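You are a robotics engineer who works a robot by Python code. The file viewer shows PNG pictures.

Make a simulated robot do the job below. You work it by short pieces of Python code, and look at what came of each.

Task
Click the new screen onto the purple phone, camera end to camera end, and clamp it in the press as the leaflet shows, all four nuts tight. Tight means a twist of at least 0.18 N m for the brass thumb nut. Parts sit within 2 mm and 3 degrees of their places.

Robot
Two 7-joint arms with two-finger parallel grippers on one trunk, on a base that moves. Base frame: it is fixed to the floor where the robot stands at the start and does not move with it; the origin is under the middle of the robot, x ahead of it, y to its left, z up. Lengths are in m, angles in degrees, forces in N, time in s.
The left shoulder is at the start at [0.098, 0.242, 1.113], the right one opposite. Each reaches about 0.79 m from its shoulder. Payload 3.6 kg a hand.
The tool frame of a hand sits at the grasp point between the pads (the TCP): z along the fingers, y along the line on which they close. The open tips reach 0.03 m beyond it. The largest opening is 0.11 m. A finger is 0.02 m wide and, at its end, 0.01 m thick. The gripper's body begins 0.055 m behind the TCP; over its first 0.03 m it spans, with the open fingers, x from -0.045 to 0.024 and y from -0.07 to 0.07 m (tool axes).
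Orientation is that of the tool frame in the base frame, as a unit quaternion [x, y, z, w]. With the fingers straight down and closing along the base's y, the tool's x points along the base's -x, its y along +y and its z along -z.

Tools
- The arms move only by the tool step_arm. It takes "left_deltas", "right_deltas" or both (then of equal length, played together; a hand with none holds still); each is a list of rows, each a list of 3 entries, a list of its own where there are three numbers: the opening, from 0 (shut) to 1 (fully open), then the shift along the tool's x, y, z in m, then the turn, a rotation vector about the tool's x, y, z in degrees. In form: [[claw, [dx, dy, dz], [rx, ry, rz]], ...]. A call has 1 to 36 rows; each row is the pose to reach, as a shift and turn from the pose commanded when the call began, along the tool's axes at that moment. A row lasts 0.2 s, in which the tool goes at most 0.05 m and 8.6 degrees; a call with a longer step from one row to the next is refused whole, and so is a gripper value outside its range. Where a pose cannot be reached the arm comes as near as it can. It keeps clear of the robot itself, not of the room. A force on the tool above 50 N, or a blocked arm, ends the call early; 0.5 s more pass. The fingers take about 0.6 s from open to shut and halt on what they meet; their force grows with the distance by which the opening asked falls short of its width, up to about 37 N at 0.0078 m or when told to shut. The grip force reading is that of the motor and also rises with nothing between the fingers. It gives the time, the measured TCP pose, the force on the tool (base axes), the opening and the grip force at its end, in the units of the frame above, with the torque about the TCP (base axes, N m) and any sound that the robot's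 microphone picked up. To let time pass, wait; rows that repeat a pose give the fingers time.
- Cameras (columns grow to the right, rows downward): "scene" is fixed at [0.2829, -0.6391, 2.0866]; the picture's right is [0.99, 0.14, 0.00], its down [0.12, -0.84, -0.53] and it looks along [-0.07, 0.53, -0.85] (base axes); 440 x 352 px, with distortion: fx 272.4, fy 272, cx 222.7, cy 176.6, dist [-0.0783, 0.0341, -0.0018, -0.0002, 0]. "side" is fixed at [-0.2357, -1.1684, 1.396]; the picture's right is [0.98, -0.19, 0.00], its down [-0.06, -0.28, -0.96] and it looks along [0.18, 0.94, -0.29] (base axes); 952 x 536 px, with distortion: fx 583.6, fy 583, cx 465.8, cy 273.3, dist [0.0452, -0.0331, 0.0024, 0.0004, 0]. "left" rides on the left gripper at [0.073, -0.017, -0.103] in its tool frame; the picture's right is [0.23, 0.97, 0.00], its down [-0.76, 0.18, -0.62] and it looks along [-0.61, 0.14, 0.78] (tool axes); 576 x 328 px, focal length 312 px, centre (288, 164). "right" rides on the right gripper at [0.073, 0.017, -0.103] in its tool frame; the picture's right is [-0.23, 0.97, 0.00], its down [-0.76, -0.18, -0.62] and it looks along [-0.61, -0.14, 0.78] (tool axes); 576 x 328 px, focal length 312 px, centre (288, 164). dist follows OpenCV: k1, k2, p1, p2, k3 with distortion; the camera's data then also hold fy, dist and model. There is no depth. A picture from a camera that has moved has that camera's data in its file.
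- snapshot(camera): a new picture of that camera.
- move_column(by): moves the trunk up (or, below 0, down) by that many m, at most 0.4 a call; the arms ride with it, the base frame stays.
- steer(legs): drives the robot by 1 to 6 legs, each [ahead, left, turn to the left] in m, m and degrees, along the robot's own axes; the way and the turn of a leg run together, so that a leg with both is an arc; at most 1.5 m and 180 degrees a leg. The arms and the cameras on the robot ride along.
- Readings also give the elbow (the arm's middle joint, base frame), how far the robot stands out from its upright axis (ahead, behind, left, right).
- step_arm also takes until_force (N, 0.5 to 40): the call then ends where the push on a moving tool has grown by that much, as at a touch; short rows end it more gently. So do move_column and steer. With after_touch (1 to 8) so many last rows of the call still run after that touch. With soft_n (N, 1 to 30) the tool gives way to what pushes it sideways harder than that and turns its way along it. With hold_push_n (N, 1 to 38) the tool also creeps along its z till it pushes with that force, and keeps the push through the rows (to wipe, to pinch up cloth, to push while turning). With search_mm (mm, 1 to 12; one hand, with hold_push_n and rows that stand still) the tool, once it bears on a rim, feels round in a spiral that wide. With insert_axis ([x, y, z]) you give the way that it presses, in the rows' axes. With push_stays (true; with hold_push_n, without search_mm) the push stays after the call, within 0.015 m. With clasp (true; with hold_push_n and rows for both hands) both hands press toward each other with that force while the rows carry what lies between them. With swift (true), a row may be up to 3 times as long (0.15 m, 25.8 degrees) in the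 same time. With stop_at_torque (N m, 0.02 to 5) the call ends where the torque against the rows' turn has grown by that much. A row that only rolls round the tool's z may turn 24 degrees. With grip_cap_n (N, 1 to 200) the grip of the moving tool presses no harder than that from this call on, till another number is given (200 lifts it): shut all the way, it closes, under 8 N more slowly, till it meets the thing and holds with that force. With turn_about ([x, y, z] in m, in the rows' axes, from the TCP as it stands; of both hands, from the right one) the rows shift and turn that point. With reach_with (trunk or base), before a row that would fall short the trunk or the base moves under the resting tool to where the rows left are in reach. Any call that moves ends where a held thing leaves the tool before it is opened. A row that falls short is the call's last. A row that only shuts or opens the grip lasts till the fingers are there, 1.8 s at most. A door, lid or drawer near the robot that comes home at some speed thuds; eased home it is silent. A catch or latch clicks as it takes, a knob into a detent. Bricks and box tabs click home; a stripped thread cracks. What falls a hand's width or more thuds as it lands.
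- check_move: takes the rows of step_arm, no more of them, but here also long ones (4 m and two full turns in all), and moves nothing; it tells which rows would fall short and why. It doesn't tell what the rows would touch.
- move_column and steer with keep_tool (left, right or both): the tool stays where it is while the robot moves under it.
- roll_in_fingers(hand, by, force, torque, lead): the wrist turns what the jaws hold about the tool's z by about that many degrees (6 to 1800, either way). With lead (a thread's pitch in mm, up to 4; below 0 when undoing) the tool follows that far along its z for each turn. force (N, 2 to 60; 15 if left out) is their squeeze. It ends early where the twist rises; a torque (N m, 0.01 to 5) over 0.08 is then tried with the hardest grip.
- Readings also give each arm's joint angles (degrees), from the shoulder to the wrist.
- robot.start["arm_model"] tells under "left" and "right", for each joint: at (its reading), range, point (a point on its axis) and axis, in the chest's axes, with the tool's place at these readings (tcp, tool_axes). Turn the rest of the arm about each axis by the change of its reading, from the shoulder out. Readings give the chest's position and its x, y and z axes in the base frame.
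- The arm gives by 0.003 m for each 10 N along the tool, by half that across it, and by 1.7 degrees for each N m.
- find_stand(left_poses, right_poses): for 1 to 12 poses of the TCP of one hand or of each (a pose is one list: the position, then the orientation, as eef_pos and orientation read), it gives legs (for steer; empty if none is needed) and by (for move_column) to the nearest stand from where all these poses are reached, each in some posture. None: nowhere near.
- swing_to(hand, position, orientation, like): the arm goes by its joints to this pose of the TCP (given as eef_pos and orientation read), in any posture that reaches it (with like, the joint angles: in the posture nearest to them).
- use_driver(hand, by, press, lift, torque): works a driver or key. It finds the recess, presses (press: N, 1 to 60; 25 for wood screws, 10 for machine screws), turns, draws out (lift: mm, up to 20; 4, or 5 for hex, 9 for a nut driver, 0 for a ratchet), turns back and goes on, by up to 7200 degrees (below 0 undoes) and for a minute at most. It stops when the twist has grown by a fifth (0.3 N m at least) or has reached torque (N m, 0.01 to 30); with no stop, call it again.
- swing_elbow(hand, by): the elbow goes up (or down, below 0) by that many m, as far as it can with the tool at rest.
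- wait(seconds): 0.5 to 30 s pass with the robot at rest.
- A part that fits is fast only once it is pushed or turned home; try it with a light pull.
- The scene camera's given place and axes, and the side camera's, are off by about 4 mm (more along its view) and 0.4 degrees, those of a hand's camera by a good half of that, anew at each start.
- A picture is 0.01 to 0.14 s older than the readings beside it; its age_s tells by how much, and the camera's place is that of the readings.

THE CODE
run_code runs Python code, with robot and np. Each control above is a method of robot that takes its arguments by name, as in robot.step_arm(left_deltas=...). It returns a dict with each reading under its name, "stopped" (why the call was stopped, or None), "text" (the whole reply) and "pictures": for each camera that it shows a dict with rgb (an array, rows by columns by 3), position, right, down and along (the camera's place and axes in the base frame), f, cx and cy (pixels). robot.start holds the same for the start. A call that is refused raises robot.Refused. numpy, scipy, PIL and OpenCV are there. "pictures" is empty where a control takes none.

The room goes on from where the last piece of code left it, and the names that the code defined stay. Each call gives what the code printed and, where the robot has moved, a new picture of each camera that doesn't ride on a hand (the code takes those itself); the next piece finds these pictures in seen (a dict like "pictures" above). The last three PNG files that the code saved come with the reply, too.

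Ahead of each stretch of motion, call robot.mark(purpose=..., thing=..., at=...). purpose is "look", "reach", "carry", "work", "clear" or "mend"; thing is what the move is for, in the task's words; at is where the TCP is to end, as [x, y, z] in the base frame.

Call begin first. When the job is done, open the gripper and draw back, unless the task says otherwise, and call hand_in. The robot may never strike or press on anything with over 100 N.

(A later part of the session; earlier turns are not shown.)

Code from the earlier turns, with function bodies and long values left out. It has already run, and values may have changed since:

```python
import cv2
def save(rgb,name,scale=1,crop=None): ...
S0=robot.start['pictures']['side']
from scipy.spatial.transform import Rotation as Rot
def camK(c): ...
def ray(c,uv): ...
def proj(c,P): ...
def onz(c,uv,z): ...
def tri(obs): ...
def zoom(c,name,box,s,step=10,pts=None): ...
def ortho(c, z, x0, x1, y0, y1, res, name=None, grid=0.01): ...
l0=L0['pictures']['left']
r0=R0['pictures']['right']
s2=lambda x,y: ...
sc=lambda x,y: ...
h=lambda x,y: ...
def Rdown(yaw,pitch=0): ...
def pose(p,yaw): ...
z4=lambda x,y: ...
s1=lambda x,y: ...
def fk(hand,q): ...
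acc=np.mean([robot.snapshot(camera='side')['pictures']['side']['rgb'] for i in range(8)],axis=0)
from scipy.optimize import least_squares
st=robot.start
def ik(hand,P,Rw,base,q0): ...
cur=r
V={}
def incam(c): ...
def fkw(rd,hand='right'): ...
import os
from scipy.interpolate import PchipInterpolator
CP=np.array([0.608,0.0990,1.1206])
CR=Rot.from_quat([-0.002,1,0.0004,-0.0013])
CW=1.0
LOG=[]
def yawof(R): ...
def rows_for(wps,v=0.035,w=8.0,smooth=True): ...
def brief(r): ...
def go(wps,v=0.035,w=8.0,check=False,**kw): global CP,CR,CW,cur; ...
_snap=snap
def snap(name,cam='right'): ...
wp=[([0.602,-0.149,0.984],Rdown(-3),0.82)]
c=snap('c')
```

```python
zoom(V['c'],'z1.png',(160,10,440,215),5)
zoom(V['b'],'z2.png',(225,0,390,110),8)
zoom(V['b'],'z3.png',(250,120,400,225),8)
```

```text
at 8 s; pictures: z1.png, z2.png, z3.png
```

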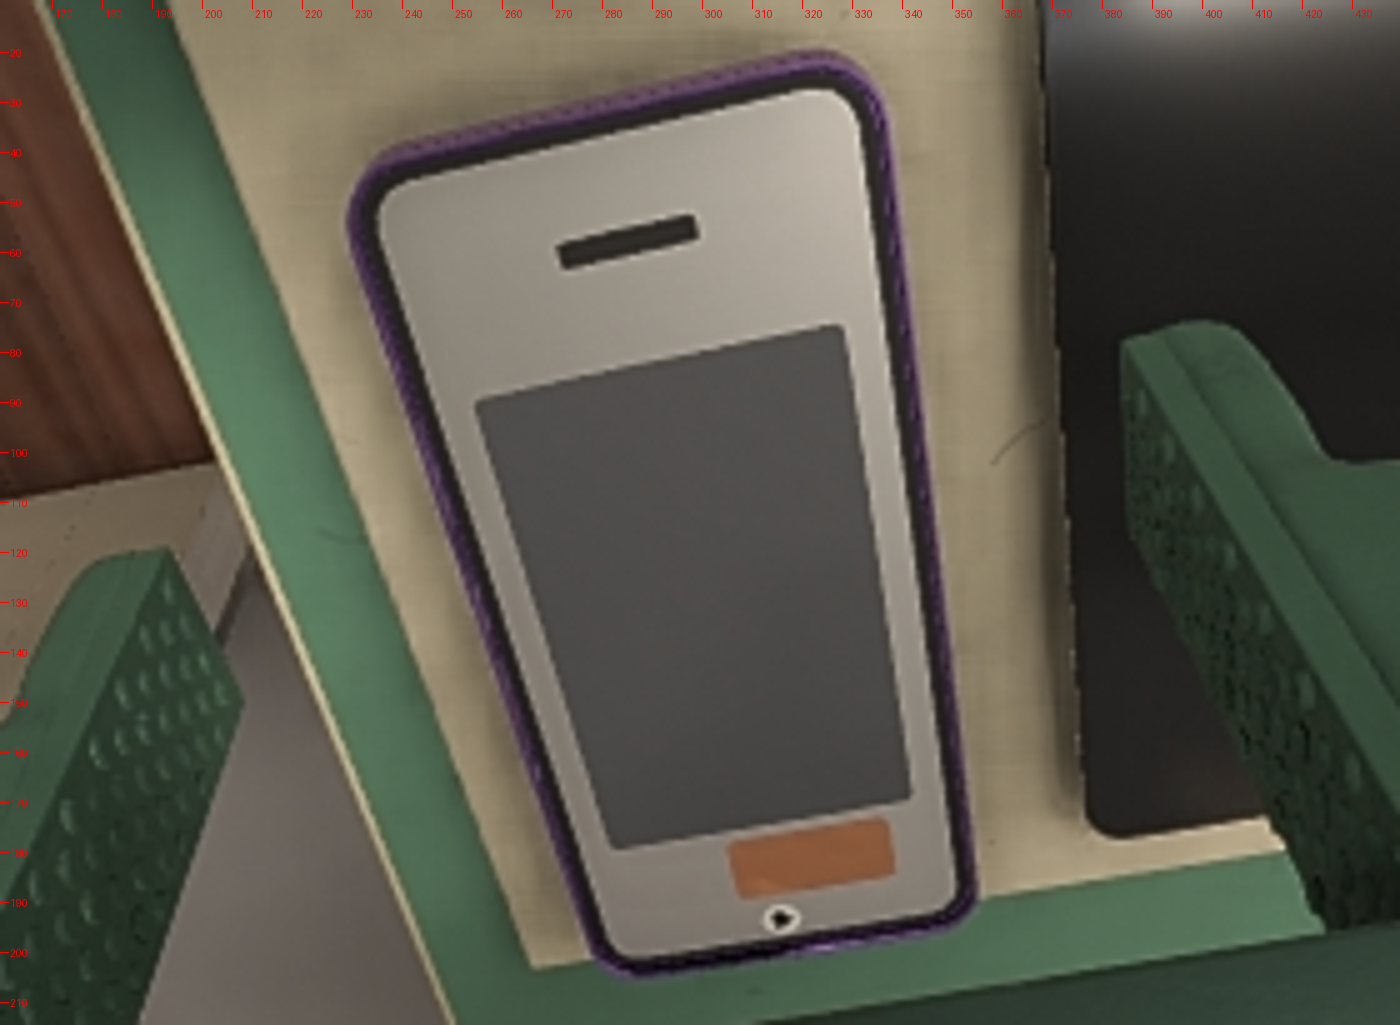

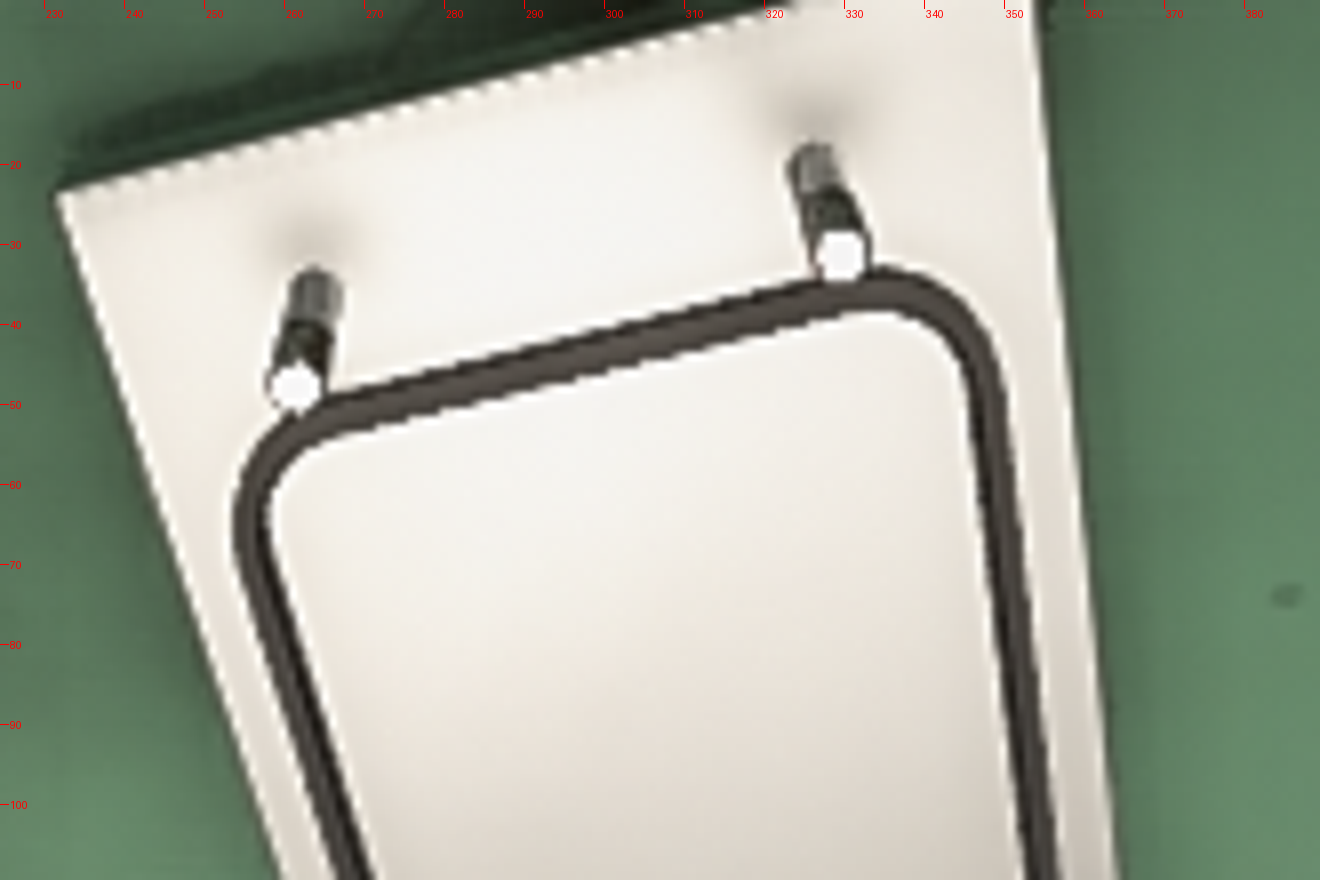

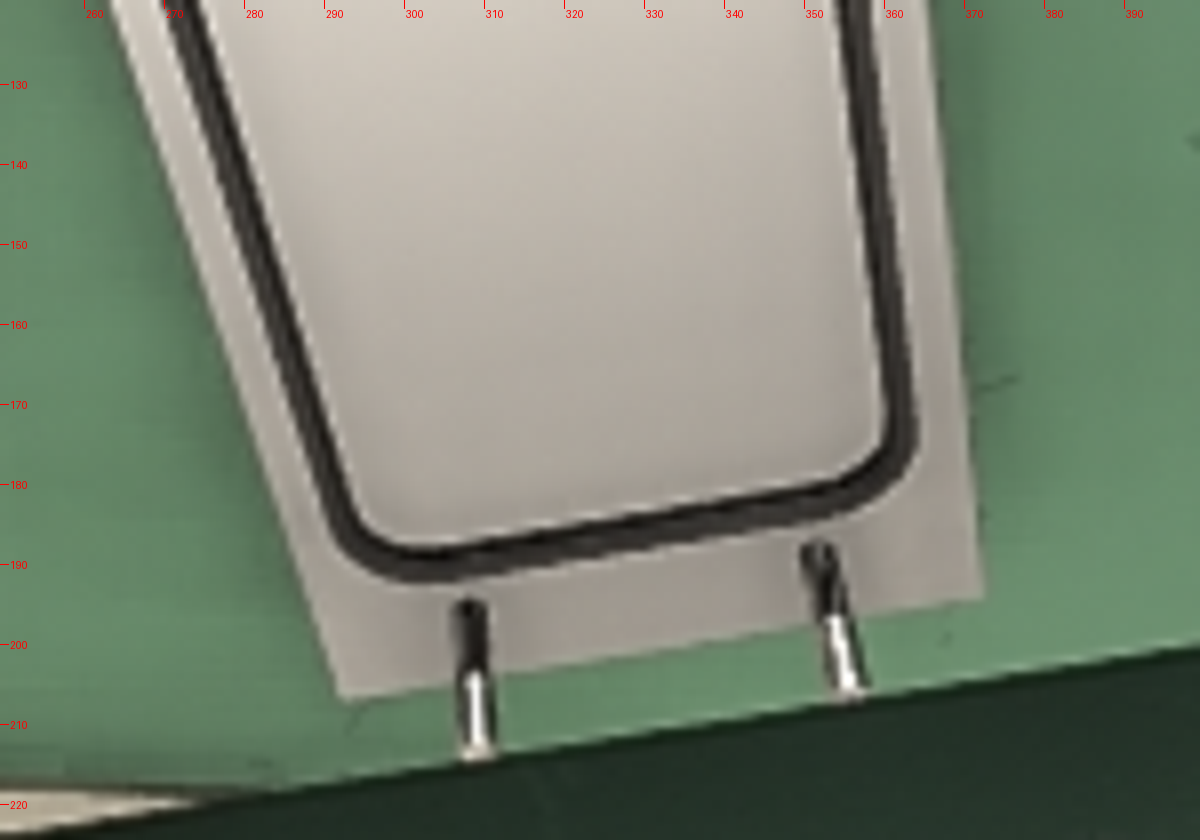

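```python
V['r0']=r0;V['l0']=l0;V['S0']=dict(S0,rgb=acc)
r0['rd']={k:x for k,x in st.items() if k not in('pictures','arm_model')}
# nominal hand-eye from the readings
Rn=Rot.from_matrix([incam(V[k])[1] for k in('r0','a','b','c')]).mean().as_matrix();tn=np.array([0.0734,0.017,-0.1028])
print(Rn,np.mean([incam(V[k])[0] for k in('r0','a','b','c')],axis=0))
def handprior(c):
    K,d,R,p=camK(c)
    pf,Rf=fkw(c['rd'])
    Rm=Rot.concatenate([Rot.from_quat(c['q']),Rot.from_matrix(R.T@Rn),Rot.from_matrix(Rf)]).mean()
    ps=np.array([c['tcp'],p-Rm.apply(tn),pf])
    c['hp']=np.average(ps,axis=0,weights=[1,1,2]);c['hR']=Rm
    return ps
for k in('r0','a','b','c'): print(k,handprior(V[k]),yawof(V[k]['hR']),V[k]['hR'].as_matrix()[:2,2])
Z=lambda box,s:(lambda x,y:(box[0]+x/s-.5,box[1]+y/s-.5))
za=Z((20,0),5);zc=Z((160,10),5);zb1=Z((225,0),8);zb2=Z((250,120),8)
OBS={
'r0':dict(n1=h(592,271),n2=h(653,245),n3=h(728,247),n4=h(1058,191),sring=h(725,291),slot=h(595,333),b1=h(564,357),b2=h(635,347),m1=h(496,229),m2=h(1119,136)),
'a':dict(n1=za(140,39),sring=za(622,134),slot=za(268,297),b1=za(208,393),b2=za(420,353),b3=za(599,678),b4=za(413,705),pring=za(547,762),lab=za(919,656),hfr=za(1104,661),hfl=za(1295,634),m3=h(735,247),sfl=h(1009,191),pfl=h(1026,180),lf=h(464,317)),
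'b':dict(n4=h(304,39),hfl=h(152,383),lab=h(62,367),m3=h(456,402),lf=h(152,424),pnr=zb1(53,193),snr=zb1(297,386),snl=zb1(842,255),pfr=zb2(339,699),pfl=zb2(984,596)),
'c':dict(slot=zc(627,242),b1=zc(473,402),b2=zc(842,323),b3=zc(911,797),b4=zc(613,851),pring=zc(781,918),m4=zc(533,970),hfr=h(999,318),hfl=h(1129,297)),
'l0':dict(n4=h(338,8),lab=h(40,206),hfr=h(120,238),m3=h(375,309),pnr=h(449,44),pnl=h(619,50),pfl=h(601,342),pfr=h(476,341),snr=h(485,91),snl=h(579,93),sfr=h(500,349),sfl=h(571,350)),
'S0':dict(n1=s2(692,542),n2=s2(592,495),n3=s2(546,441),n4=s2(288,265),snr=s2(231,158),snl=s2(156,124),sfr=s2(555,115),sfl=s2(472,83),m1=s2(692,666),m2=s2(200,274),m4=s2(1346,630),slot=s2(846,545),sring=s2(645,452),hfr=s2(895,362),hfl=s2(812,313),lab=s2(953,416),b1=s2(945,574),b2=s2(853,512),b3=s2(1090,499),b4=s2(1190,562)),
}
PAR={'he':np.zeros(6)}
for k in OBS: PAR['v_'+k]=np.zeros(6)
def handpose(k,P=None):
    P=P or PAR;c=V[k];x=P['v_'+k]
    return c['hp']+x[:3]*1e-3,Rot.from_rotvec(np.radians(x[3:])).as_matrix()@c['hR'].as_matrix()
def cam(k,P=None):
    P=P or PAR;c=V[k];x=P['v_'+k];o={n:c[n] for n in('f','cx','cy','fy','dist','rgb') if n in c}
    if 'hp' in c:
        hp,hR=handpose(k,P);e=P['he']
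        R=(hR@Rot.from_rotvec(np.radians(e[3:])).as_matrix()@Rn.T).T;p=hp+hR@(tn+e[:3]*1e-3)
    else:
        K,d,R,p=camK(c);R=(Rot.from_rotvec(np.radians(x[3:])).as_matrix()@R.T).T;p=p+x[:3]*1e-3
    o.update(position=p,right=R[0],down=R[1],along=R[2]);return o
def solve(fun,keys,**kw):
    sz=[len(PAR[k]) for k in keys];ix=np.r_[0,np.cumsum(sz)]
    def un(x):
        P=dict(PAR)
        for i,k in enumerate(keys): P[k]=x[ix[i]:ix[i+1]]
        return P
    s=least_squares(lambda x:fun(un(x)),np.concatenate([PAR[k] for k in keys]),x_scale='jac',**kw)
    PAR.update(un(s.x));sd=np.sqrt(np.diag(np.linalg.pinv(s.jac.T@s.jac)))
    return s,{k:sd[ix[i]:ix[i+1]] for i,k in enumerate(keys)}
names=sorted({n for o in OBS.values() for n in o if sum(n in q for q in OBS.values())>1})
for n in names: PAR['p_'+n]=tri([(cam(k),o[n]) for k,o in OBS.items() if n in o])[0]*1000
def vprior(P,views):
    out=[P['he']/np.array([2,2,2,.25,.25,.25])]
    for k in views:
        out.append(P['v_'+k]/(np.array([.6,.6,.6,.07,.07,.07]) if 'hp' in V[k] else np.array([2.5,2.5,2.5,.3,.3,.3]) if k[0]=='l' else np.array([5,8,5,.4,.4,.4])))
    return np.concatenate(out)
def fpts(P):
    out=[]
    for k,o in OBS.items():
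        ns=[n for n in o if n in names]
        out.append(((proj(cam(k,P),np.array([P['p_'+n] for n in ns])/1000)-np.array([o[n] for n in ns]))/0.35).ravel())
    return np.concatenate(out+[vprior(P,OBS)])
s,sd=solve(fpts,list(PAR),loss='soft_l1')
print(s.cost,len(s.fun),np.abs(s.fun).max())
for k in PAR: print(k,np.round(PAR[k],2),np.round(sd[k],2))
```

```text
[[-0.2262  0.9741  0.0004]
 [-0.7615 -0.1765 -0.6237]
 [-0.6075 -0.1414  0.7817]] [ 0.0743  0.0177 -0.1022]
r0 [[ 0.3943 -0.1167  1.1197]
 [ 0.3935 -0.1176  1.1189]
 [ 0.393  -0.1189  1.1209]] -0.02457394418854546 [-0.0011  0.0008]
a [[0.608  0.0979 1.1202]
 [0.6076 0.1002 1.1203]
 [0.6076 0.0977 1.1207]] 0.21227445476548737 [-0.0024  0.0013]
b [[0.5728 0.2539 1.0285]
 [0.5723 0.255  1.0274]
 [0.5735 0.2535 1.0294]] 11.486228533415593 [ 0.0027 -0.0006]
c [[ 0.6027 -0.1505  0.983 ]
 [ 0.6009 -0.1504  0.9828]
 [ 0.602  -0.1512  0.9844]] -2.868964082285381 [-0.004   0.0012]
125.35315600344354 192 73.87265788501688
he [-0.47 -0.39 -1.78  0.05 -0.12  0.31] [1.64 1.67 2.32 0.12 0.17 0.12]
v_r0 [ 0.66  0.22  0.53  0.02 -0.06 -0.  ] [0.79 0.55 0.79 0.07 0.09 0.06]
v_a [-0.18 -0.14  0.35 -0.01 -0.01 -0.02] [0.5  0.49 0.54 0.06 0.07 0.06]
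v_b [-0.11  0.02 -0.2  -0.03  0.03  0.02] [0.53 0.53 0.57 0.07 0.08 0.07]
v_c [-0.13 -0.15 -0.52  0.01  0.01 -0.01] [0.54 0.52 0.74 0.07 0.07 0.07]
v_l0 [-0.45  1.32 -1.87  0.3  -0.04  0.15] [1.76 1.89 2.41 0.2  0.23 0.14]
v_S0 [-0.17 -2.89 -2.67  0.01 -0.03 -0.07] [3.61 4.35 4.59 0.17 0.23 0.13]
p_b1 [ 620.47 -183.47  871.64] [1.97 1.95 2.54]
p_b2 [ 623.73 -128.57  871.39] [1.95 1.92 2.53]
p_b3 [ 715.01 -134.61  871.16] [2.12 1.99 2.6 ]
p_b4 [ 711.77 -189.53  871.25] [2.14 2.01 2.62]
p_hfl [716.62  27.77 899.55] [2.06 2.   2.53]
p_hfr [741.37   0.02 871.15] [2.08 1.99 2.54]
p_lab [729.71 -48.68 868.26] [2.11 2.01 2.6 ]
p_lf [792.88 -33.01 854.33] [2.65 2.36 3.12]
p_m1 [ 512.53 -202.84  855.53] [1.96 1.95 2.57]
p_m2 [539.26 185.91 855.91] [2.3  2.57 3.13]
p_m3 [777.23 169.55 855.19] [2.64 2.04 3.14]
p_m4 [ 750.61 -219.33  857.07] [2.38 2.08 2.8 ]
p_n1 [ 550.18 -145.13  872.03] [1.9  1.92 2.5 ]
p_n2 [ 539.04 -102.02  872.75] [1.97 1.92 2.58]
p_n3 [551.26 -54.54 873.7 ] [2.   1.94 2.61]
p_n4 [558.78 146.8  872.6 ] [1.85 1.85 2.54]
p_pfl [763.86 348.41 863.47] [2.79 2.29 3.2 ]
p_pfr [787.11 250.82 860.07] [6.58 2.07 6.83]
p_pnr [568.01 205.6  857.05] [3.06 2.37 9.43]
p_pring [ 737.46 -163.78  871.03] [2.2  2.05 2.67]
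p_sfl [750.85 321.35 893.01] [2.51 2.17 2.98]
p_sfr [763.15 269.81 892.1 ] [2.55 2.1  2.96]
p_slot [ 603.81 -154.82  871.32] [1.93 1.9  2.51]
p_snl [566.16 283.64 894.48] [1.93 1.85 2.99]
p_snr [576.9  232.69 893.37] [1.93 1.83 2.85]
p_sring [590.46 -59.05 868.27] [1.92 1.91 2.51]
at 8 s; pictures: none, as the robot has not moved
```

```python
OBS['b']['hfr']=OBS['b'].pop('hfl')
s,sd=solve(fpts,list(PAR),loss='soft_l1')
print(s.cost,len(s.fun),np.abs(s.fun).max())
for k in PAR: print(k,np.round(PAR[k],2),np.round(sd[k],2))
ortho(cam('c'),0.8715,0.56,0.76,-0.22,0.08,0.00025,'o1.png',0.01)
ortho(cam('b'),0.865,0.53,0.79,0.08,0.36,0.00025,'o2.png',0.01)
ortho(cam('a'),0.870,0.54,0.79,-0.22,0.2,0.0003,'o3.png',0.01)
```

```text
24.196034119589655 192 3.585543398473549
he [-0.6  -0.18 -1.53  0.03 -0.14  0.28] [1.67 1.63 2.2  0.11 0.17 0.12]
v_r0 [ 0.69  0.11  0.3   0.02 -0.04 -0.01] [0.8  0.52 0.64 0.07 0.08 0.06]
v_a [ 0.   -0.02  0.23 -0.01 -0.01 -0.04] [0.48 0.48 0.5  0.06 0.07 0.06]
v_b [-0.2  -0.03 -0.14 -0.03  0.02  0.01] [0.55 0.53 0.54 0.07 0.07 0.06]
v_c [-0.23 -0.12 -0.26  0.01  0.01  0.02] [0.57 0.5  0.59 0.07 0.07 0.07]
v_l0 [-0.5   1.22 -1.9   0.36 -0.05  0.2 ] [1.78 1.86 2.33 0.2  0.23 0.14]
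v_S0 [-1.37 -3.55 -1.64 -0.02  0.01 -0.1 ] [3.7  4.33 4.26 0.17 0.22 0.13]
p_b1 [ 621.01 -183.3   870.77] [1.99 1.92 2.41]
p_b2 [ 624.19 -128.23  870.61] [1.98 1.89 2.41]
p_b3 [ 715.64 -134.2   870.47] [2.15 1.96 2.47]
p_b4 [ 712.55 -189.32  870.45] [2.16 1.97 2.48]
p_hfl [744.99  52.67 870.97] [2.14 1.97 2.47]
p_hfr [741.66   0.62 870.84] [2.09 1.95 2.4 ]
p_lab [730.27 -48.51 867.58] [2.12 1.97 2.47]
p_lf [792.98 -32.39 854.28] [2.56 2.27 2.89]
p_m1 [ 512.92 -202.65  854.76] [1.98 1.92 2.44]
p_m2 [539.74 186.62 854.97] [2.31 2.51 3.03]
p_m3 [777.47 170.03 855.04] [2.6  1.99 2.97]
p_m4 [ 751.64 -219.17  856.17] [2.43 2.06 2.69]
p_n1 [ 550.66 -144.9   871.21] [1.93 1.89 2.37]
p_n2 [ 539.46 -101.76  871.96] [1.99 1.89 2.46]
p_n3 [551.71 -54.22 872.89] [2.02 1.9  2.49]
p_n4 [558.96 147.07 872.13] [1.86 1.81 2.42]
p_pfl [764.31 349.01 863.07] [2.81 2.26 3.11]
p_pfr [787.39 251.3  859.81] [6.54 2.03 6.72]
p_pnr [568.04 206.02 857.15] [3.05 2.32 9.33]
p_pring [ 738.03 -163.36  870.56] [2.22 2.01 2.55]
p_sfl [751.61 322.15 892.2 ] [2.53 2.12 2.88]
p_sfr [764.08 270.38 891.09] [2.54 2.06 2.85]
p_slot [ 604.27 -154.57  870.48] [1.96 1.86 2.38]
p_snl [566.42 284.05 893.67] [1.95 1.81 2.88]
p_snr [577.19 232.98 892.6 ] [1.95 1.79 2.73]
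p_sring [590.98 -58.74 867.44] [1.95 1.87 2.39]
at 8 s; pictures: o1.png, o2.png, o3.png
```

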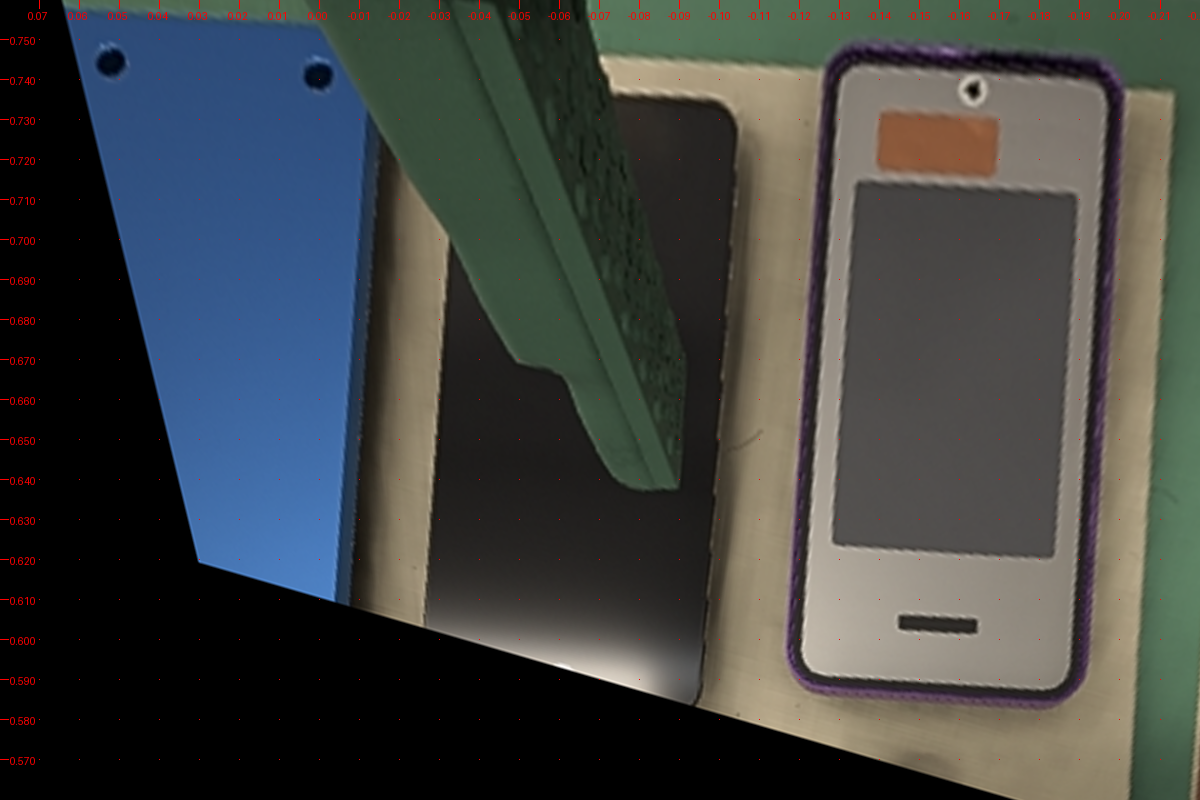

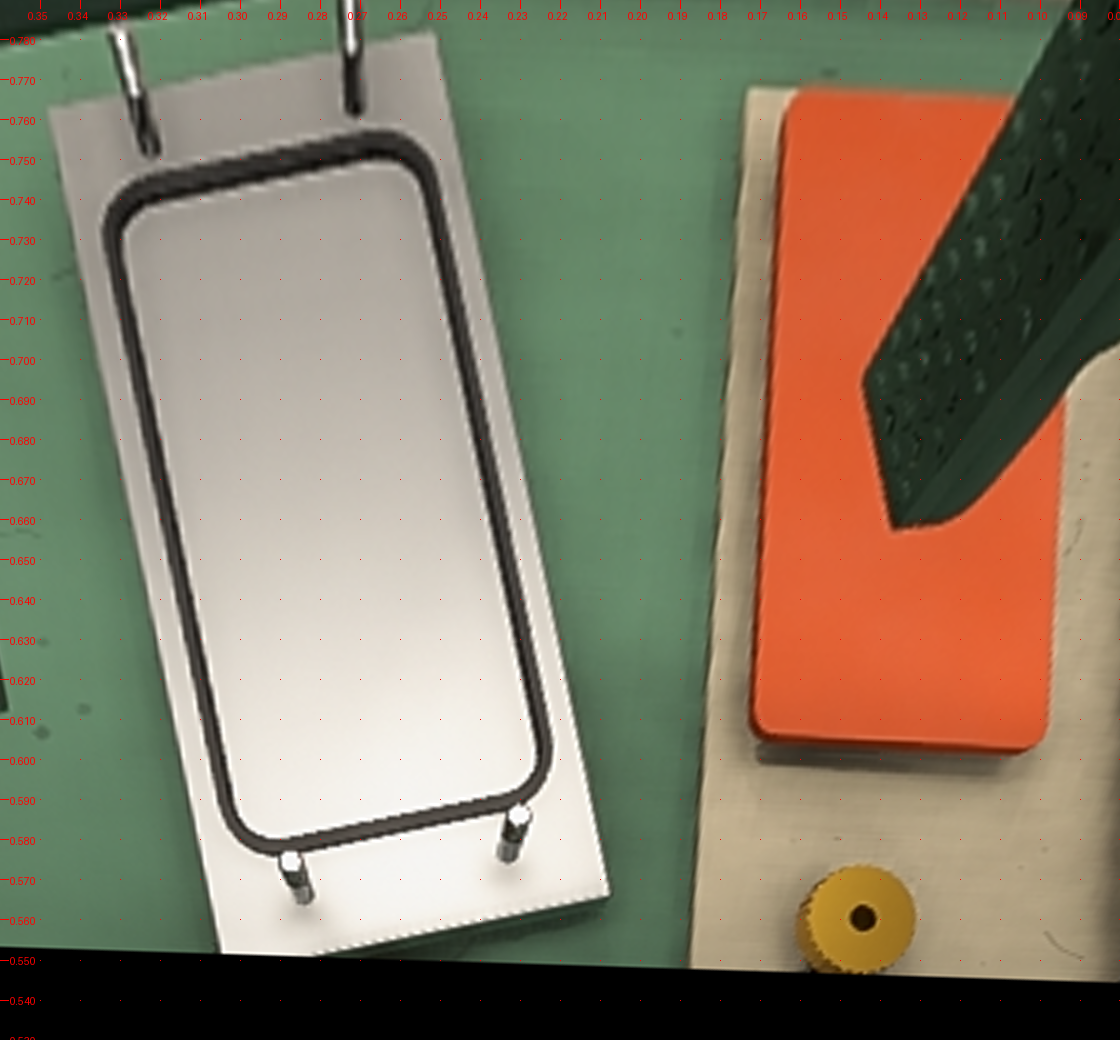

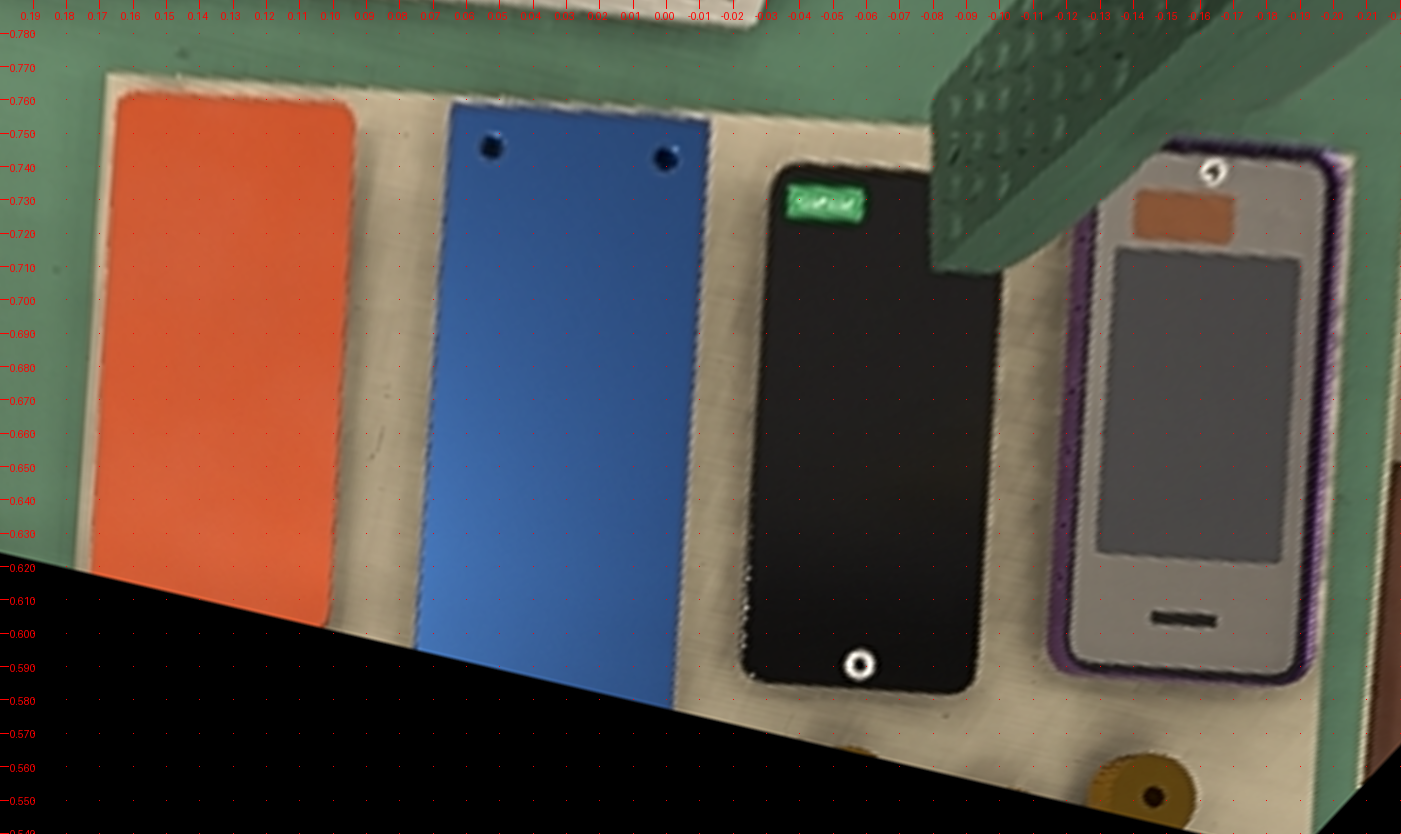

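```python
from scipy.ndimage import map_coordinates
TIP=[(0.0901,-1,1,zc(166,548)),(0.0901,-1,-1,zc(245,703)),(0.0901,1,1,zc(1122,342)),(0.0901,1,-1,zc(1128,535)),(0.1099,-1,1,za(775,617)),(0.1099,-1,-1,za(856,768)),(0.1099,1,1,h(815,147)),(0.1099,1,-1,h(815,220))]
def camtool(P=None):
    P=P or PAR;e=P['he'];R=(Rot.from_rotvec(np.radians(e[3:])).as_matrix()@Rn.T).T
    return dict(f=311.6,cx=288.,cy=164.,position=tn+e[:3]*1e-3,right=R[0],down=R[1],along=R[2])
for w,sy,sx,uv in TIP:
    p,v=ray(camtool(),uv);print(w,sy,sx,'z=.03:',onz(camtool(),uv,0.03)*1000)
def rrect(a,b,r,ox=0,oy=0,n=(24,10,4)):
    P=[];N=[]
    for s in(1,-1):
        if n[0]:
            t=(np.arange(n[0])+.5)/n[0]*2-1;P.append(np.c_[t*(a-r),np.full(n[0],s*b)]);N.append(np.tile([0,s],(n[0],1)))
        if n[1]:
            t=(np.arange(n[1])+.5)/n[1]*2-1;P.append(np.c_[np.full(n[1],s*a),t*(b-r)]);N.append(np.tile([s,0],(n[1],1)))
        if n[2]:
            for s2_ in(1,-1):
                t=(np.arange(n[2])+.5)/n[2]*np.pi/2;d=np.c_[s*np.cos(t),s2_*np.sin(t)]
                P.append(d*r+[s*(a-r),s2_*(b-r)]);N.append(d)
    return np.vstack(P)+[ox,oy],np.vstack(N).astype(float)
circ=lambda r,ox=0,oy=0,n=3:rrect(r,r,r,ox,oy,(0,0,n))
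# each curve: points, normals, z where the normal faces away from the camera, z where it faces it, sign
def curves(kind,P):
    g=P['g_'+kind]
    if kind=='phone':
        return dict(batt=(*rrect(g[1],g[2],0,g[0],0,(16,12,0)),0,0),inner=(*rrect(g[3],g[4],g[5]),g[20],g[20]),outer=(*rrect(g[6],g[7],g[8]),g[9],g[10]),
          slot=(*rrect(g[12],g[13],0,g[11],0,(1,5,0)),0,0),orange=(*rrect(g[16],g[17],0,g[14],g[15],(3,6,0)),0,0),ring=(*circ(g[19],g[18]),0,0))
    if kind=='screen':
        return dict(outer=(*rrect(g[0],g[1],g[2]),0,g[3]),ring=(*circ(g[5],g[4]),0,0),label=(*rrect(g[8],g[9],0,g[6],g[7],(2,5,0)),0,0))
    if kind=='pad': return dict(outer=(*rrect(g[0],g[1],g[2]),0,g[3]))
    if kind=='plate':
        d=dict(outer=(*rrect(g[0],g[1],0,n=(30,12,0)),0,g[2]))
        for sx in(1,-1):
            for sy in(1,-1): d['h%d%d'%(sx,sy)]=(*circ(g[3],sx*P['g_stud'][0],sy*P['g_stud'][1]),0,0)
        return d
    if kind=='press':
        return dict(top=(*rrect(g[0],g[1],0,n=(30,12,0)),0,0),rimo=(*rrect(g[2]+g[5],g[3]+g[5],g[4]+g[5]),g[6],0),rimi=(*rrect(g[2],g[3],g[4]),0,g[6]))
    if kind=='mat': return dict(outer=(*rrect(g[0],g[1],0,n=(30,50,0)),0,g[2]))
    if kind=='nut': return dict(hole=(*circ(g[0]),0,0),outer=(*circ(g[1],n=6),0,g[2]))
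def objRt(x):
    R=Rot.from_euler('z',x[3],degrees=True).as_matrix() if len(x)==4 else np.eye(3) if len(x)==3 else Rot.from_euler('ZYX',x[3:6],degrees=True).as_matrix()
    return R,x[:3]
def cpts(obj,c,P,face=None):
    kind=KIND[obj];R,t=objRt(P['o_'+obj]);cl=R.T@(np.array(c['position'])*1000-t)
    cv=curves(kind,P);p=np.vstack([v[0] for v in cv.values()]);n=np.vstack([v[1] for v in cv.values()])
    za_=np.concatenate([np.full(len(v[0]),v[2],float) for v in cv.values()]);zb_=np.concatenate([np.full(len(v[0]),v[3],float) for v in cv.values()])
    if face is None: face=((cl[:2]-p)*n).sum(1)>0
    X=(np.c_[p,np.where(face,zb_,za_)]@R.T+t)/1000
    return X,np.c_[-n[:,1],n[:,0],0*n[:,0]]@R.T,face,np.concatenate([[k]*len(v[0]) for k,v in cv.items()])
def handmask(k):
    c=V[k];m=np.zeros(c['rgb'].shape[:2],np.uint8)
    if 'hp' in c:
        ct=camtool();w=c['w']
        for sy in(1,-1):
            for (x,y1,z0,z1) in[(0.0108,0.012,-0.02,0.0305),(0.013,0.022,-0.06,0.004)]:
                B=np.array([[sx*x,sy*(w/2+y),z] for sx in(1,-1) for y in(-.0005,y1) for z in(z0,z1)])
                cv2.fillConvexPoly(m,cv2.convexHull(np.round(proj(ct,B)).astype(np.int32)),1)
        cv2.fillPoly(m,[np.array([[0,262],[58,254],[528,180],[576,170],[576,328],[0,328]],np.int32)],1)
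    elif k=='l0':
        for pl in([[0,330],[150,200],[280,130],[325,138],[325,215],[225,380],[835,480],[765,305],[800,240],[835,250],[1010,500],[1152,600],[1152,656],[0,656]],):
            cv2.fillPoly(m,[(np.array(pl)//2).astype(np.int32)],1)
    return cv2.dilate(m,np.ones((5,5),np.uint8))
def objmask(obj,c):
    m=np.zeros(c['rgb'].shape[:2],np.uint8);X=cpts(obj,c,PAR)[0];K,d,R,p=camK(c)
    X=X[((X-p)@R[2])>0.02]
    if len(X)>2: cv2.fillConvexPoly(m,cv2.convexHull(np.clip(np.round(proj(c,X)),-5000,5000).astype(np.int32)),1)
    return cv2.dilate(m,np.ones((5,5),np.uint8))
EDGE={}
def measure(k,objs,rng=2.0,thr=9,skip=()):
    c=cam(k);hm=handmask(k);img=np.asarray(c['rgb'],float);H,W=img.shape[:2]
    om={o:objmask(o,c) for o in objs if KIND[o]!='mat'}
    EDGE[k]={}
    for o in objs:
        m=hm.copy()
        for o2 in om:
            if o2!=o and KIND[o2]!='press' and (KIND[o] in('mat','press') or PAR['o_'+o2][2]>PAR['o_'+o][2]): m|=om[o2]
        X,Tn,face,nm=cpts(o,c,PAR);uv=proj(c,X);t=proj(c,X+Tn*1e-4)-uv;t/=np.linalg.norm(t,axis=1)[:,None];n=np.c_[-t[:,1],t[:,0]]
        K,d,R,p=camK(c)
        ok=(uv[:,0]>4)&(uv[:,0]<W-5)&(uv[:,1]>3)&(uv[:,1]<H-5)&(((X-p)@R[2])>0.02)
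        idx=[];q=[]
        ss=np.arange(-rng,rng+.01,0.125)
        for i in np.where(ok)[0]:
            if m[int(round(uv[i,1])),int(round(uv[i,0]))] or (o,nm[i]) in skip: continue
            def sm(s_):
                pp=uv[i]+s_[:,None,None]*n[i]+np.array([-1,0,1])[None,:,None]*t[i]*(0.3 if nm[i][0]=='h' or nm[i]=='ring' else 1)
                return np.stack([map_coordinates(img[...,ch],[pp[...,1],pp[...,0]],order=1,mode='nearest').mean(1) for ch in range(3)],1)
            g=np.linalg.norm(sm(ss+.7)-sm(ss-.7),axis=1);j=np.argmax(g)
            if j in(0,len(ss)-1) or g[j]<thr*1.7: continue
            wv=np.clip(g-0.75*g[j],0,None)*(np.abs(ss-ss[j])<1.0)
            idx.append(i);q.append(uv[i]+n[i]*(wv*ss).sum()/wv.sum())
        if len(idx)>3: EDGE[k][o]=(np.array(idx),np.array(q),n[idx],face)
def fedge(P,views,sig=0.35):
    out=[]
    for k in views:
        c=cam(k,P)
        for o,(idx,q,n,face) in EDGE[k].items():
            out.append(((proj(c,cpts(o,c,P,face)[0][idx])-q)*n).sum(1)/sig)
    return np.concatenate(out)
def overlay(k,name,box=None,s=2,objs=None):
    c=cam(k);box=box or (0,0,c['rgb'].shape[1],c['rgb'].shape[0])
    zoom(c,name,box,s,50,np.vstack([proj(c,cpts(o,c,PAR)[0]) for o in (objs or EDGE[k])]))
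KIND=dict(phone='phone',screen='screen',pad='pad',plate='plate',press='press',mat='mat',n1='nut',n2='nut',n3='nut',n4='nut')
A=lambda *a:np.array(a,float)
PAR.update(o_phone=A(666.5,-158.6,870.6,-3.7),g_phone=A(1.9,45.8,27.6,77.2,33.5,7,80.5,37.5,11,1.5,-6,-62.4,2,10,57,7.5,8,15,71.6,3.7,0),
 o_screen=A(662,-63.4,867.5,176.3),g_screen=A(79,36,9,-2,71.3,4,-67,-19.5,5,11.5),
 o_pad=A(682,133,870.5,-3.0),g_pad=A(79.5,36,6,-5),
 o_plate=A(648,33,871,-3.7),g_plate=A(108,39,-5,3.2),g_stud=A(95.5,26.1,28),
 o_press=A(664.8,277.3,865,11.5),g_press=A(110,49.3,81.3,38.4,12,3,3),
 o_mat=A(645.5,-16.3,855,-4),g_mat=A(119.5,195,-1),g_nut=A(3,13,-8))
for n in('n1','n2','n3','n4'): PAR['o_'+n]=PAR['p_'+n].copy()
ALL=list(KIND)
for k in('a','b','c'):
    measure(k,ALL,3);overlay(k,'ov_%s.png'%k,(0,0,576,230),3,ALL)
```

```text
0.0901 -1 1 z=.03: [  6.6353 -47.4741  30.    ]
0.0901 -1 -1 z=.03: [-12.9638 -47.1999  30.    ]
0.0901 1 1 z=.03: [ 6.562  45.6167 30.    ]
0.0901 1 -1 z=.03: [-13.8626  45.3202  30.    ]
0.1099 -1 1 z=.03: [  6.7079 -57.2371  30.    ]
0.1099 -1 -1 z=.03: [-12.6241 -57.2834  30.    ]
0.1099 1 1 z=.03: [ 6.5169 55.7777 30.    ]
0.1099 1 -1 z=.03: [-12.3676  55.8038  30.    ]
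at 8 s; pictures: ov_a.png, ov_b.png, ov_c.png
```

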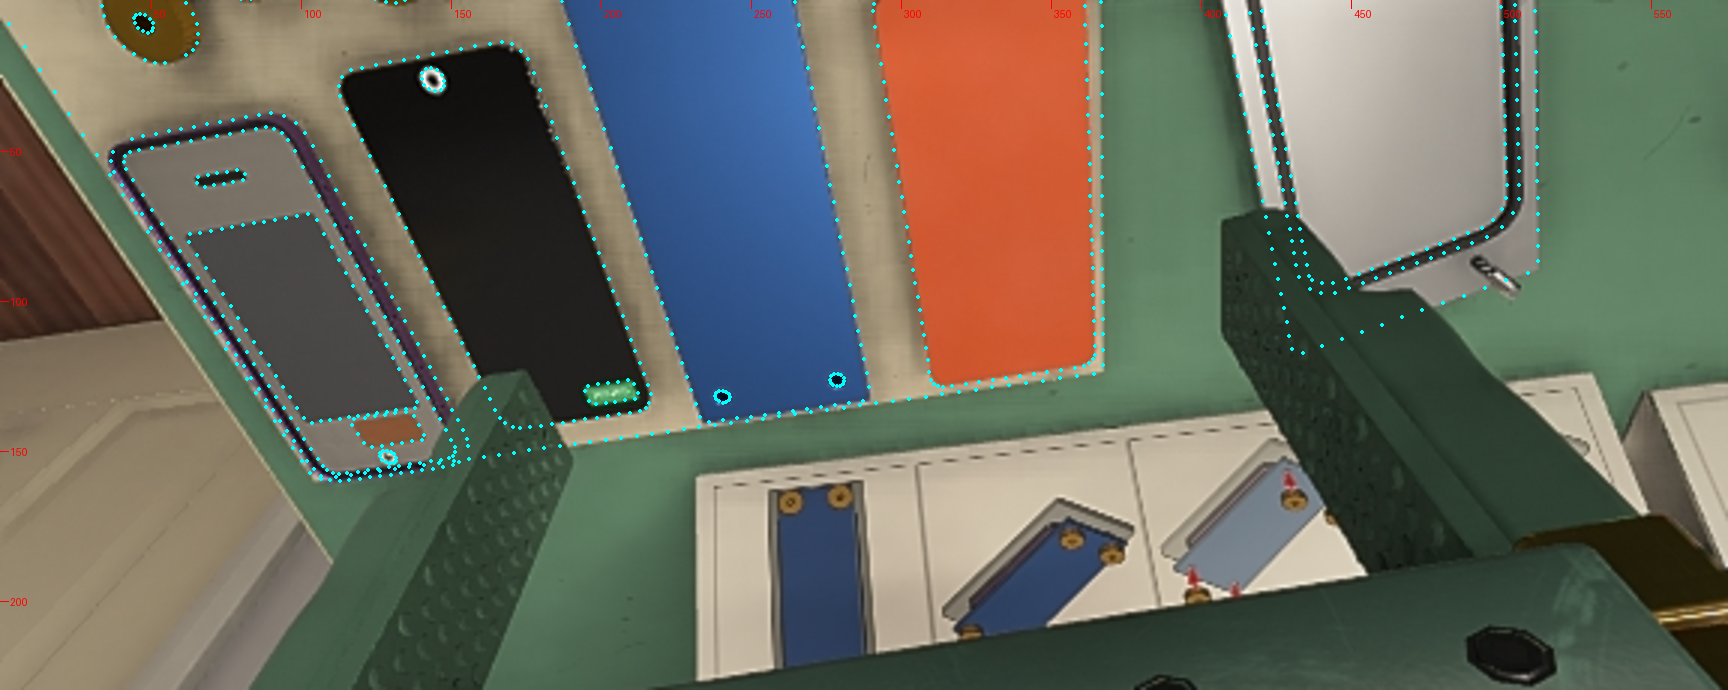

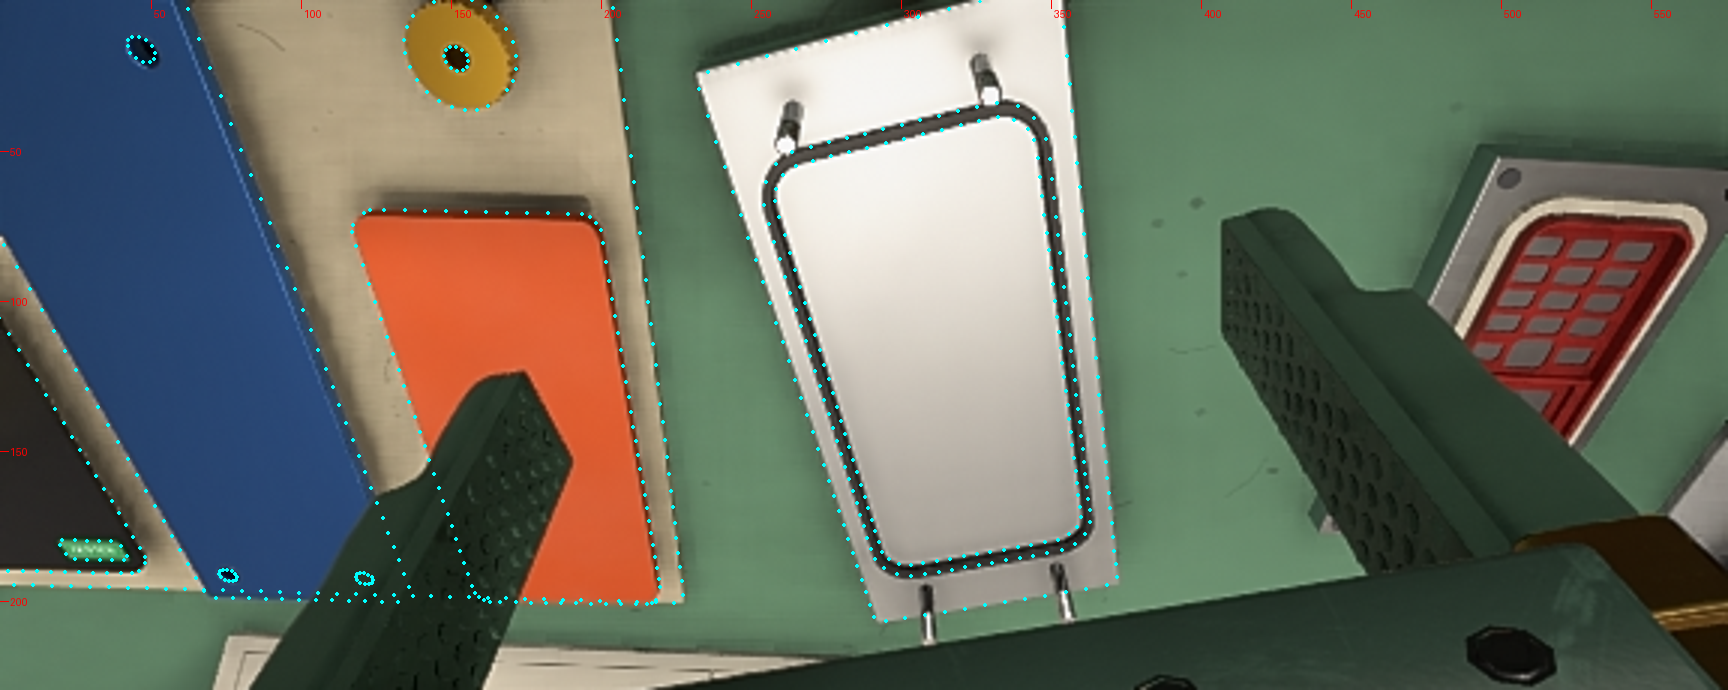

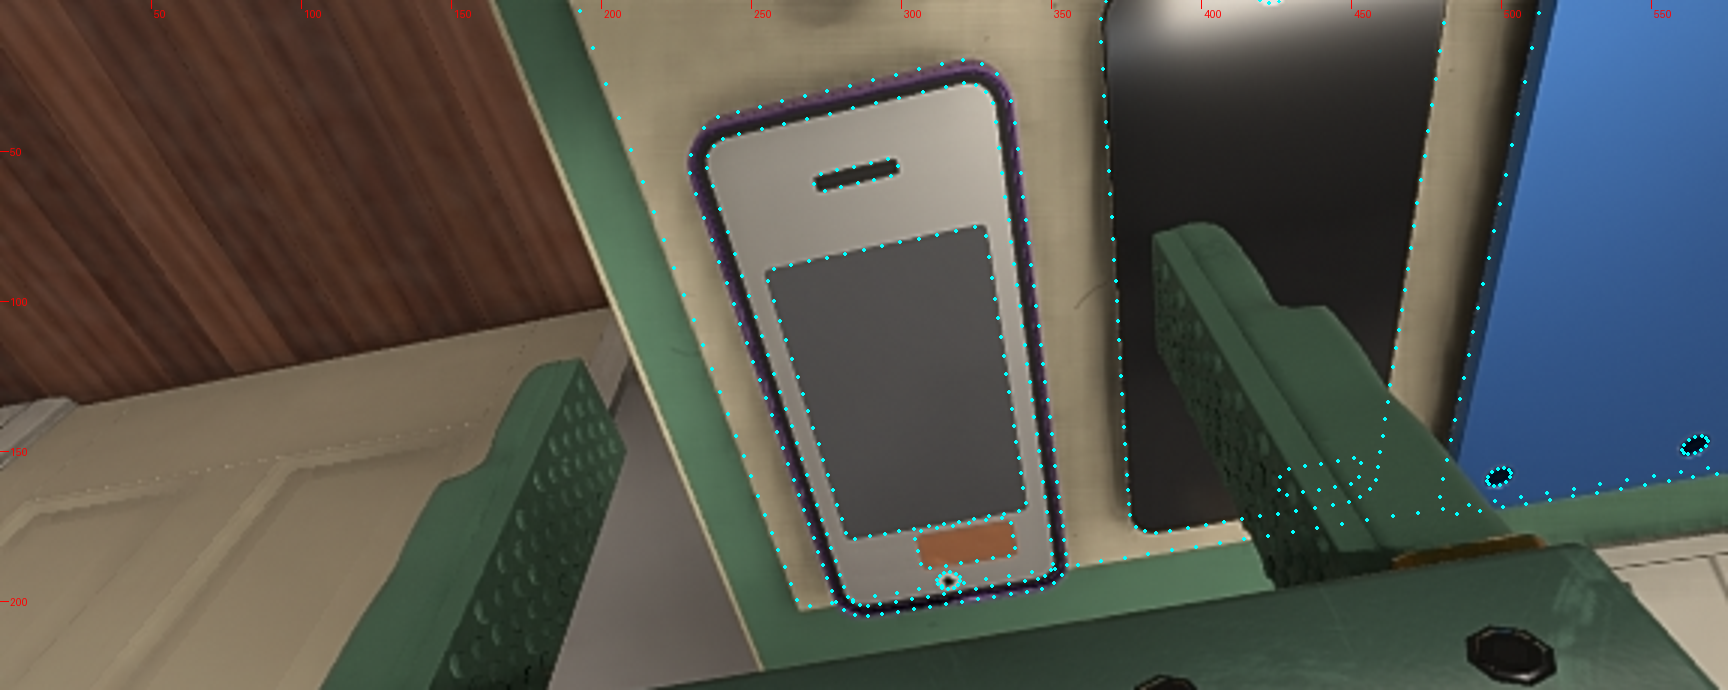

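```python
import time
PAR['g_tip']=A(9.6,0)
STUD={'b':{(-1,-1):zb1(297,386),(-1,1):zb1(842,255)},'l0':{(-1,-1):h(485,91),(-1,1):h(579,93),(1,-1):h(500,349),(1,1):h(571,350)},'a':{(1,1):h(1009,191)}}
def studpos(sx,sy,P=None,z=None):
    P=P or PAR;R,t=objRt(P['o_press']);g=P['g_stud'];return (R@[sx*g[0],sy*g[1],g[2] if z is None else z]+t)/1000
G0={k:PAR[k].copy() for k in PAR if k.startswith('g_')}
def fextra(P,views):
    ct=camtool(P);g=P['g_tip']*1e-3
    out=[((proj(ct,np.array([[sx*g[0],sy*(w/2+g[1]),0.03] for w,sy,sx,uv in TIP]))-np.array([t[3] for t in TIP]))/0.4).ravel(),[P['g_tip'][1]/0.2]]
    for k,o in STUD.items():
        if k in views:
            c=cam(k,P)
            for s_,uv in o.items(): out.append((proj(c,studpos(*s_,P))-uv)/0.35)
    for k in G0: out.append((P[k]-G0[k])/2.0)
    return np.concatenate(out+[vprior(P,views)])
views=['r0','a','b','c','l0']
keys=['he']+['v_'+k for k in views]+['o_'+o for o in ALL]+list(G0)
for rng in(3,2,1.5):
    t0=time.time()
    for k in views: measure(k,ALL,rng)
    s,sd=solve(lambda P:np.r_[fedge(P,views),fextra(P,views)],keys,loss='soft_l1',max_nfev=12)
    print(rng,s.cost,len(s.fun),np.median(np.abs(s.fun)),time.time()-t0)
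for k in keys: print(k,np.round(PAR[k],2),np.round(sd[k],2))
```

```text
3 1685.242293144434 2376 0.36397577483267685 10.820350646972656
2 595.007777200802 2381 0.2891845153857799 10.897064447402954
1.5 452.8425233565499 2470 0.26449366690841414 17.53743290901184
he [ 0.37  0.39  2.16  0.12 -0.11  0.28] [0.35 0.23 0.55 0.06 0.06 0.08]
v_r0 [ 1.13  0.03  0.05  0.   -0.01  0.03] [0.71 0.48 0.44 0.06 0.06 0.05]
v_a [ 0.01  0.17  0.24 -0.01 -0.01 -0.07] [0.42 0.4  0.38 0.06 0.06 0.05]
v_b [-0.25  0.1  -0.25 -0.11 -0.01  0.01] [0.47 0.49 0.43 0.07 0.06 0.05]
v_c [-0.34 -0.45  0.07  0.19  0.   -0.01] [0.52 0.53 0.4  0.08 0.06 0.05]
v_l0 [-0.24  1.22 -3.47  0.41  0.17  0.17] [0.76 0.65 0.8  0.07 0.09 0.09]
o_phone [ 664.8  -158.26  867.73   -3.79] [0.68 0.62 0.89 0.09]
o_screen [661.11 -63.24 864.64 176.27] [0.63 0.49 0.89 0.1 ]
o_pad [680.34 133.59 868.04  -3.07] [0.67 0.44 0.91 0.11]
o_plate [647.18  33.19 867.86  -3.77] [0.61 0.41 0.9  0.1 ]
o_press [663.9  277.55 860.62  11.57] [0.73 0.56 0.95 0.09]
o_mat [644.15 -16.9  852.33  -3.72] [0.64 0.47 0.96 0.09]
o_n1 [ 549.72 -144.84  867.92] [0.6  0.55 0.91]
o_n2 [ 540.39 -101.89  866.07] [1.86 0.49 3.02]
o_n3 [553.68 -53.7  864.75] [1.96 0.59 3.04]
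o_n4 [557.99 146.7  867.61] [0.55 0.4  0.91]
g_phone [  1.98  45.91  27.99  76.68  33.76   6.81  80.28  37.47  10.16   0.63  -5.01 -62.02   1.86   9.86  56.65   7.96   8.8   14.86  72.07   1.67   0.03] [0.12 0.12 0.07 0.19 0.08 0.25 0.22 0.1  0.34 0.2  0.21 0.18 0.07 0.15 0.2  0.15 0.11 0.15 0.25 0.12 0.14]
g_screen [ 78.45  35.54   8.37  -2.2   71.47   4.3  -66.9  -19.3    4.63  11.35] [0.19 0.09 0.34 0.26 0.21 0.09 0.2  0.22 0.11 0.14]
g_pad [78.9  35.99  6.21 -1.12] [0.25 0.1  0.41 0.68]
g_plate [107.83  38.8   -5.6    3.39] [0.29 0.1  0.23 0.06]
g_stud [95.07 26.12 28.38] [0.22 0.1  0.41]
g_press [110.64  49.14  81.55  38.42  11.33   3.5    4.4 ] [0.28 0.12 0.21 0.1  0.21 0.06 0.17]
g_mat [119.67 194.95  -0.75] [0.4  0.39 0.95]
g_nut [ 3.05 12.99 -9.61] [0.05 0.07 0.25]
g_tip [9.46 0.06] [0.13 0.2 ]
at 8 s; pictures: none, as the robot has not moved
```

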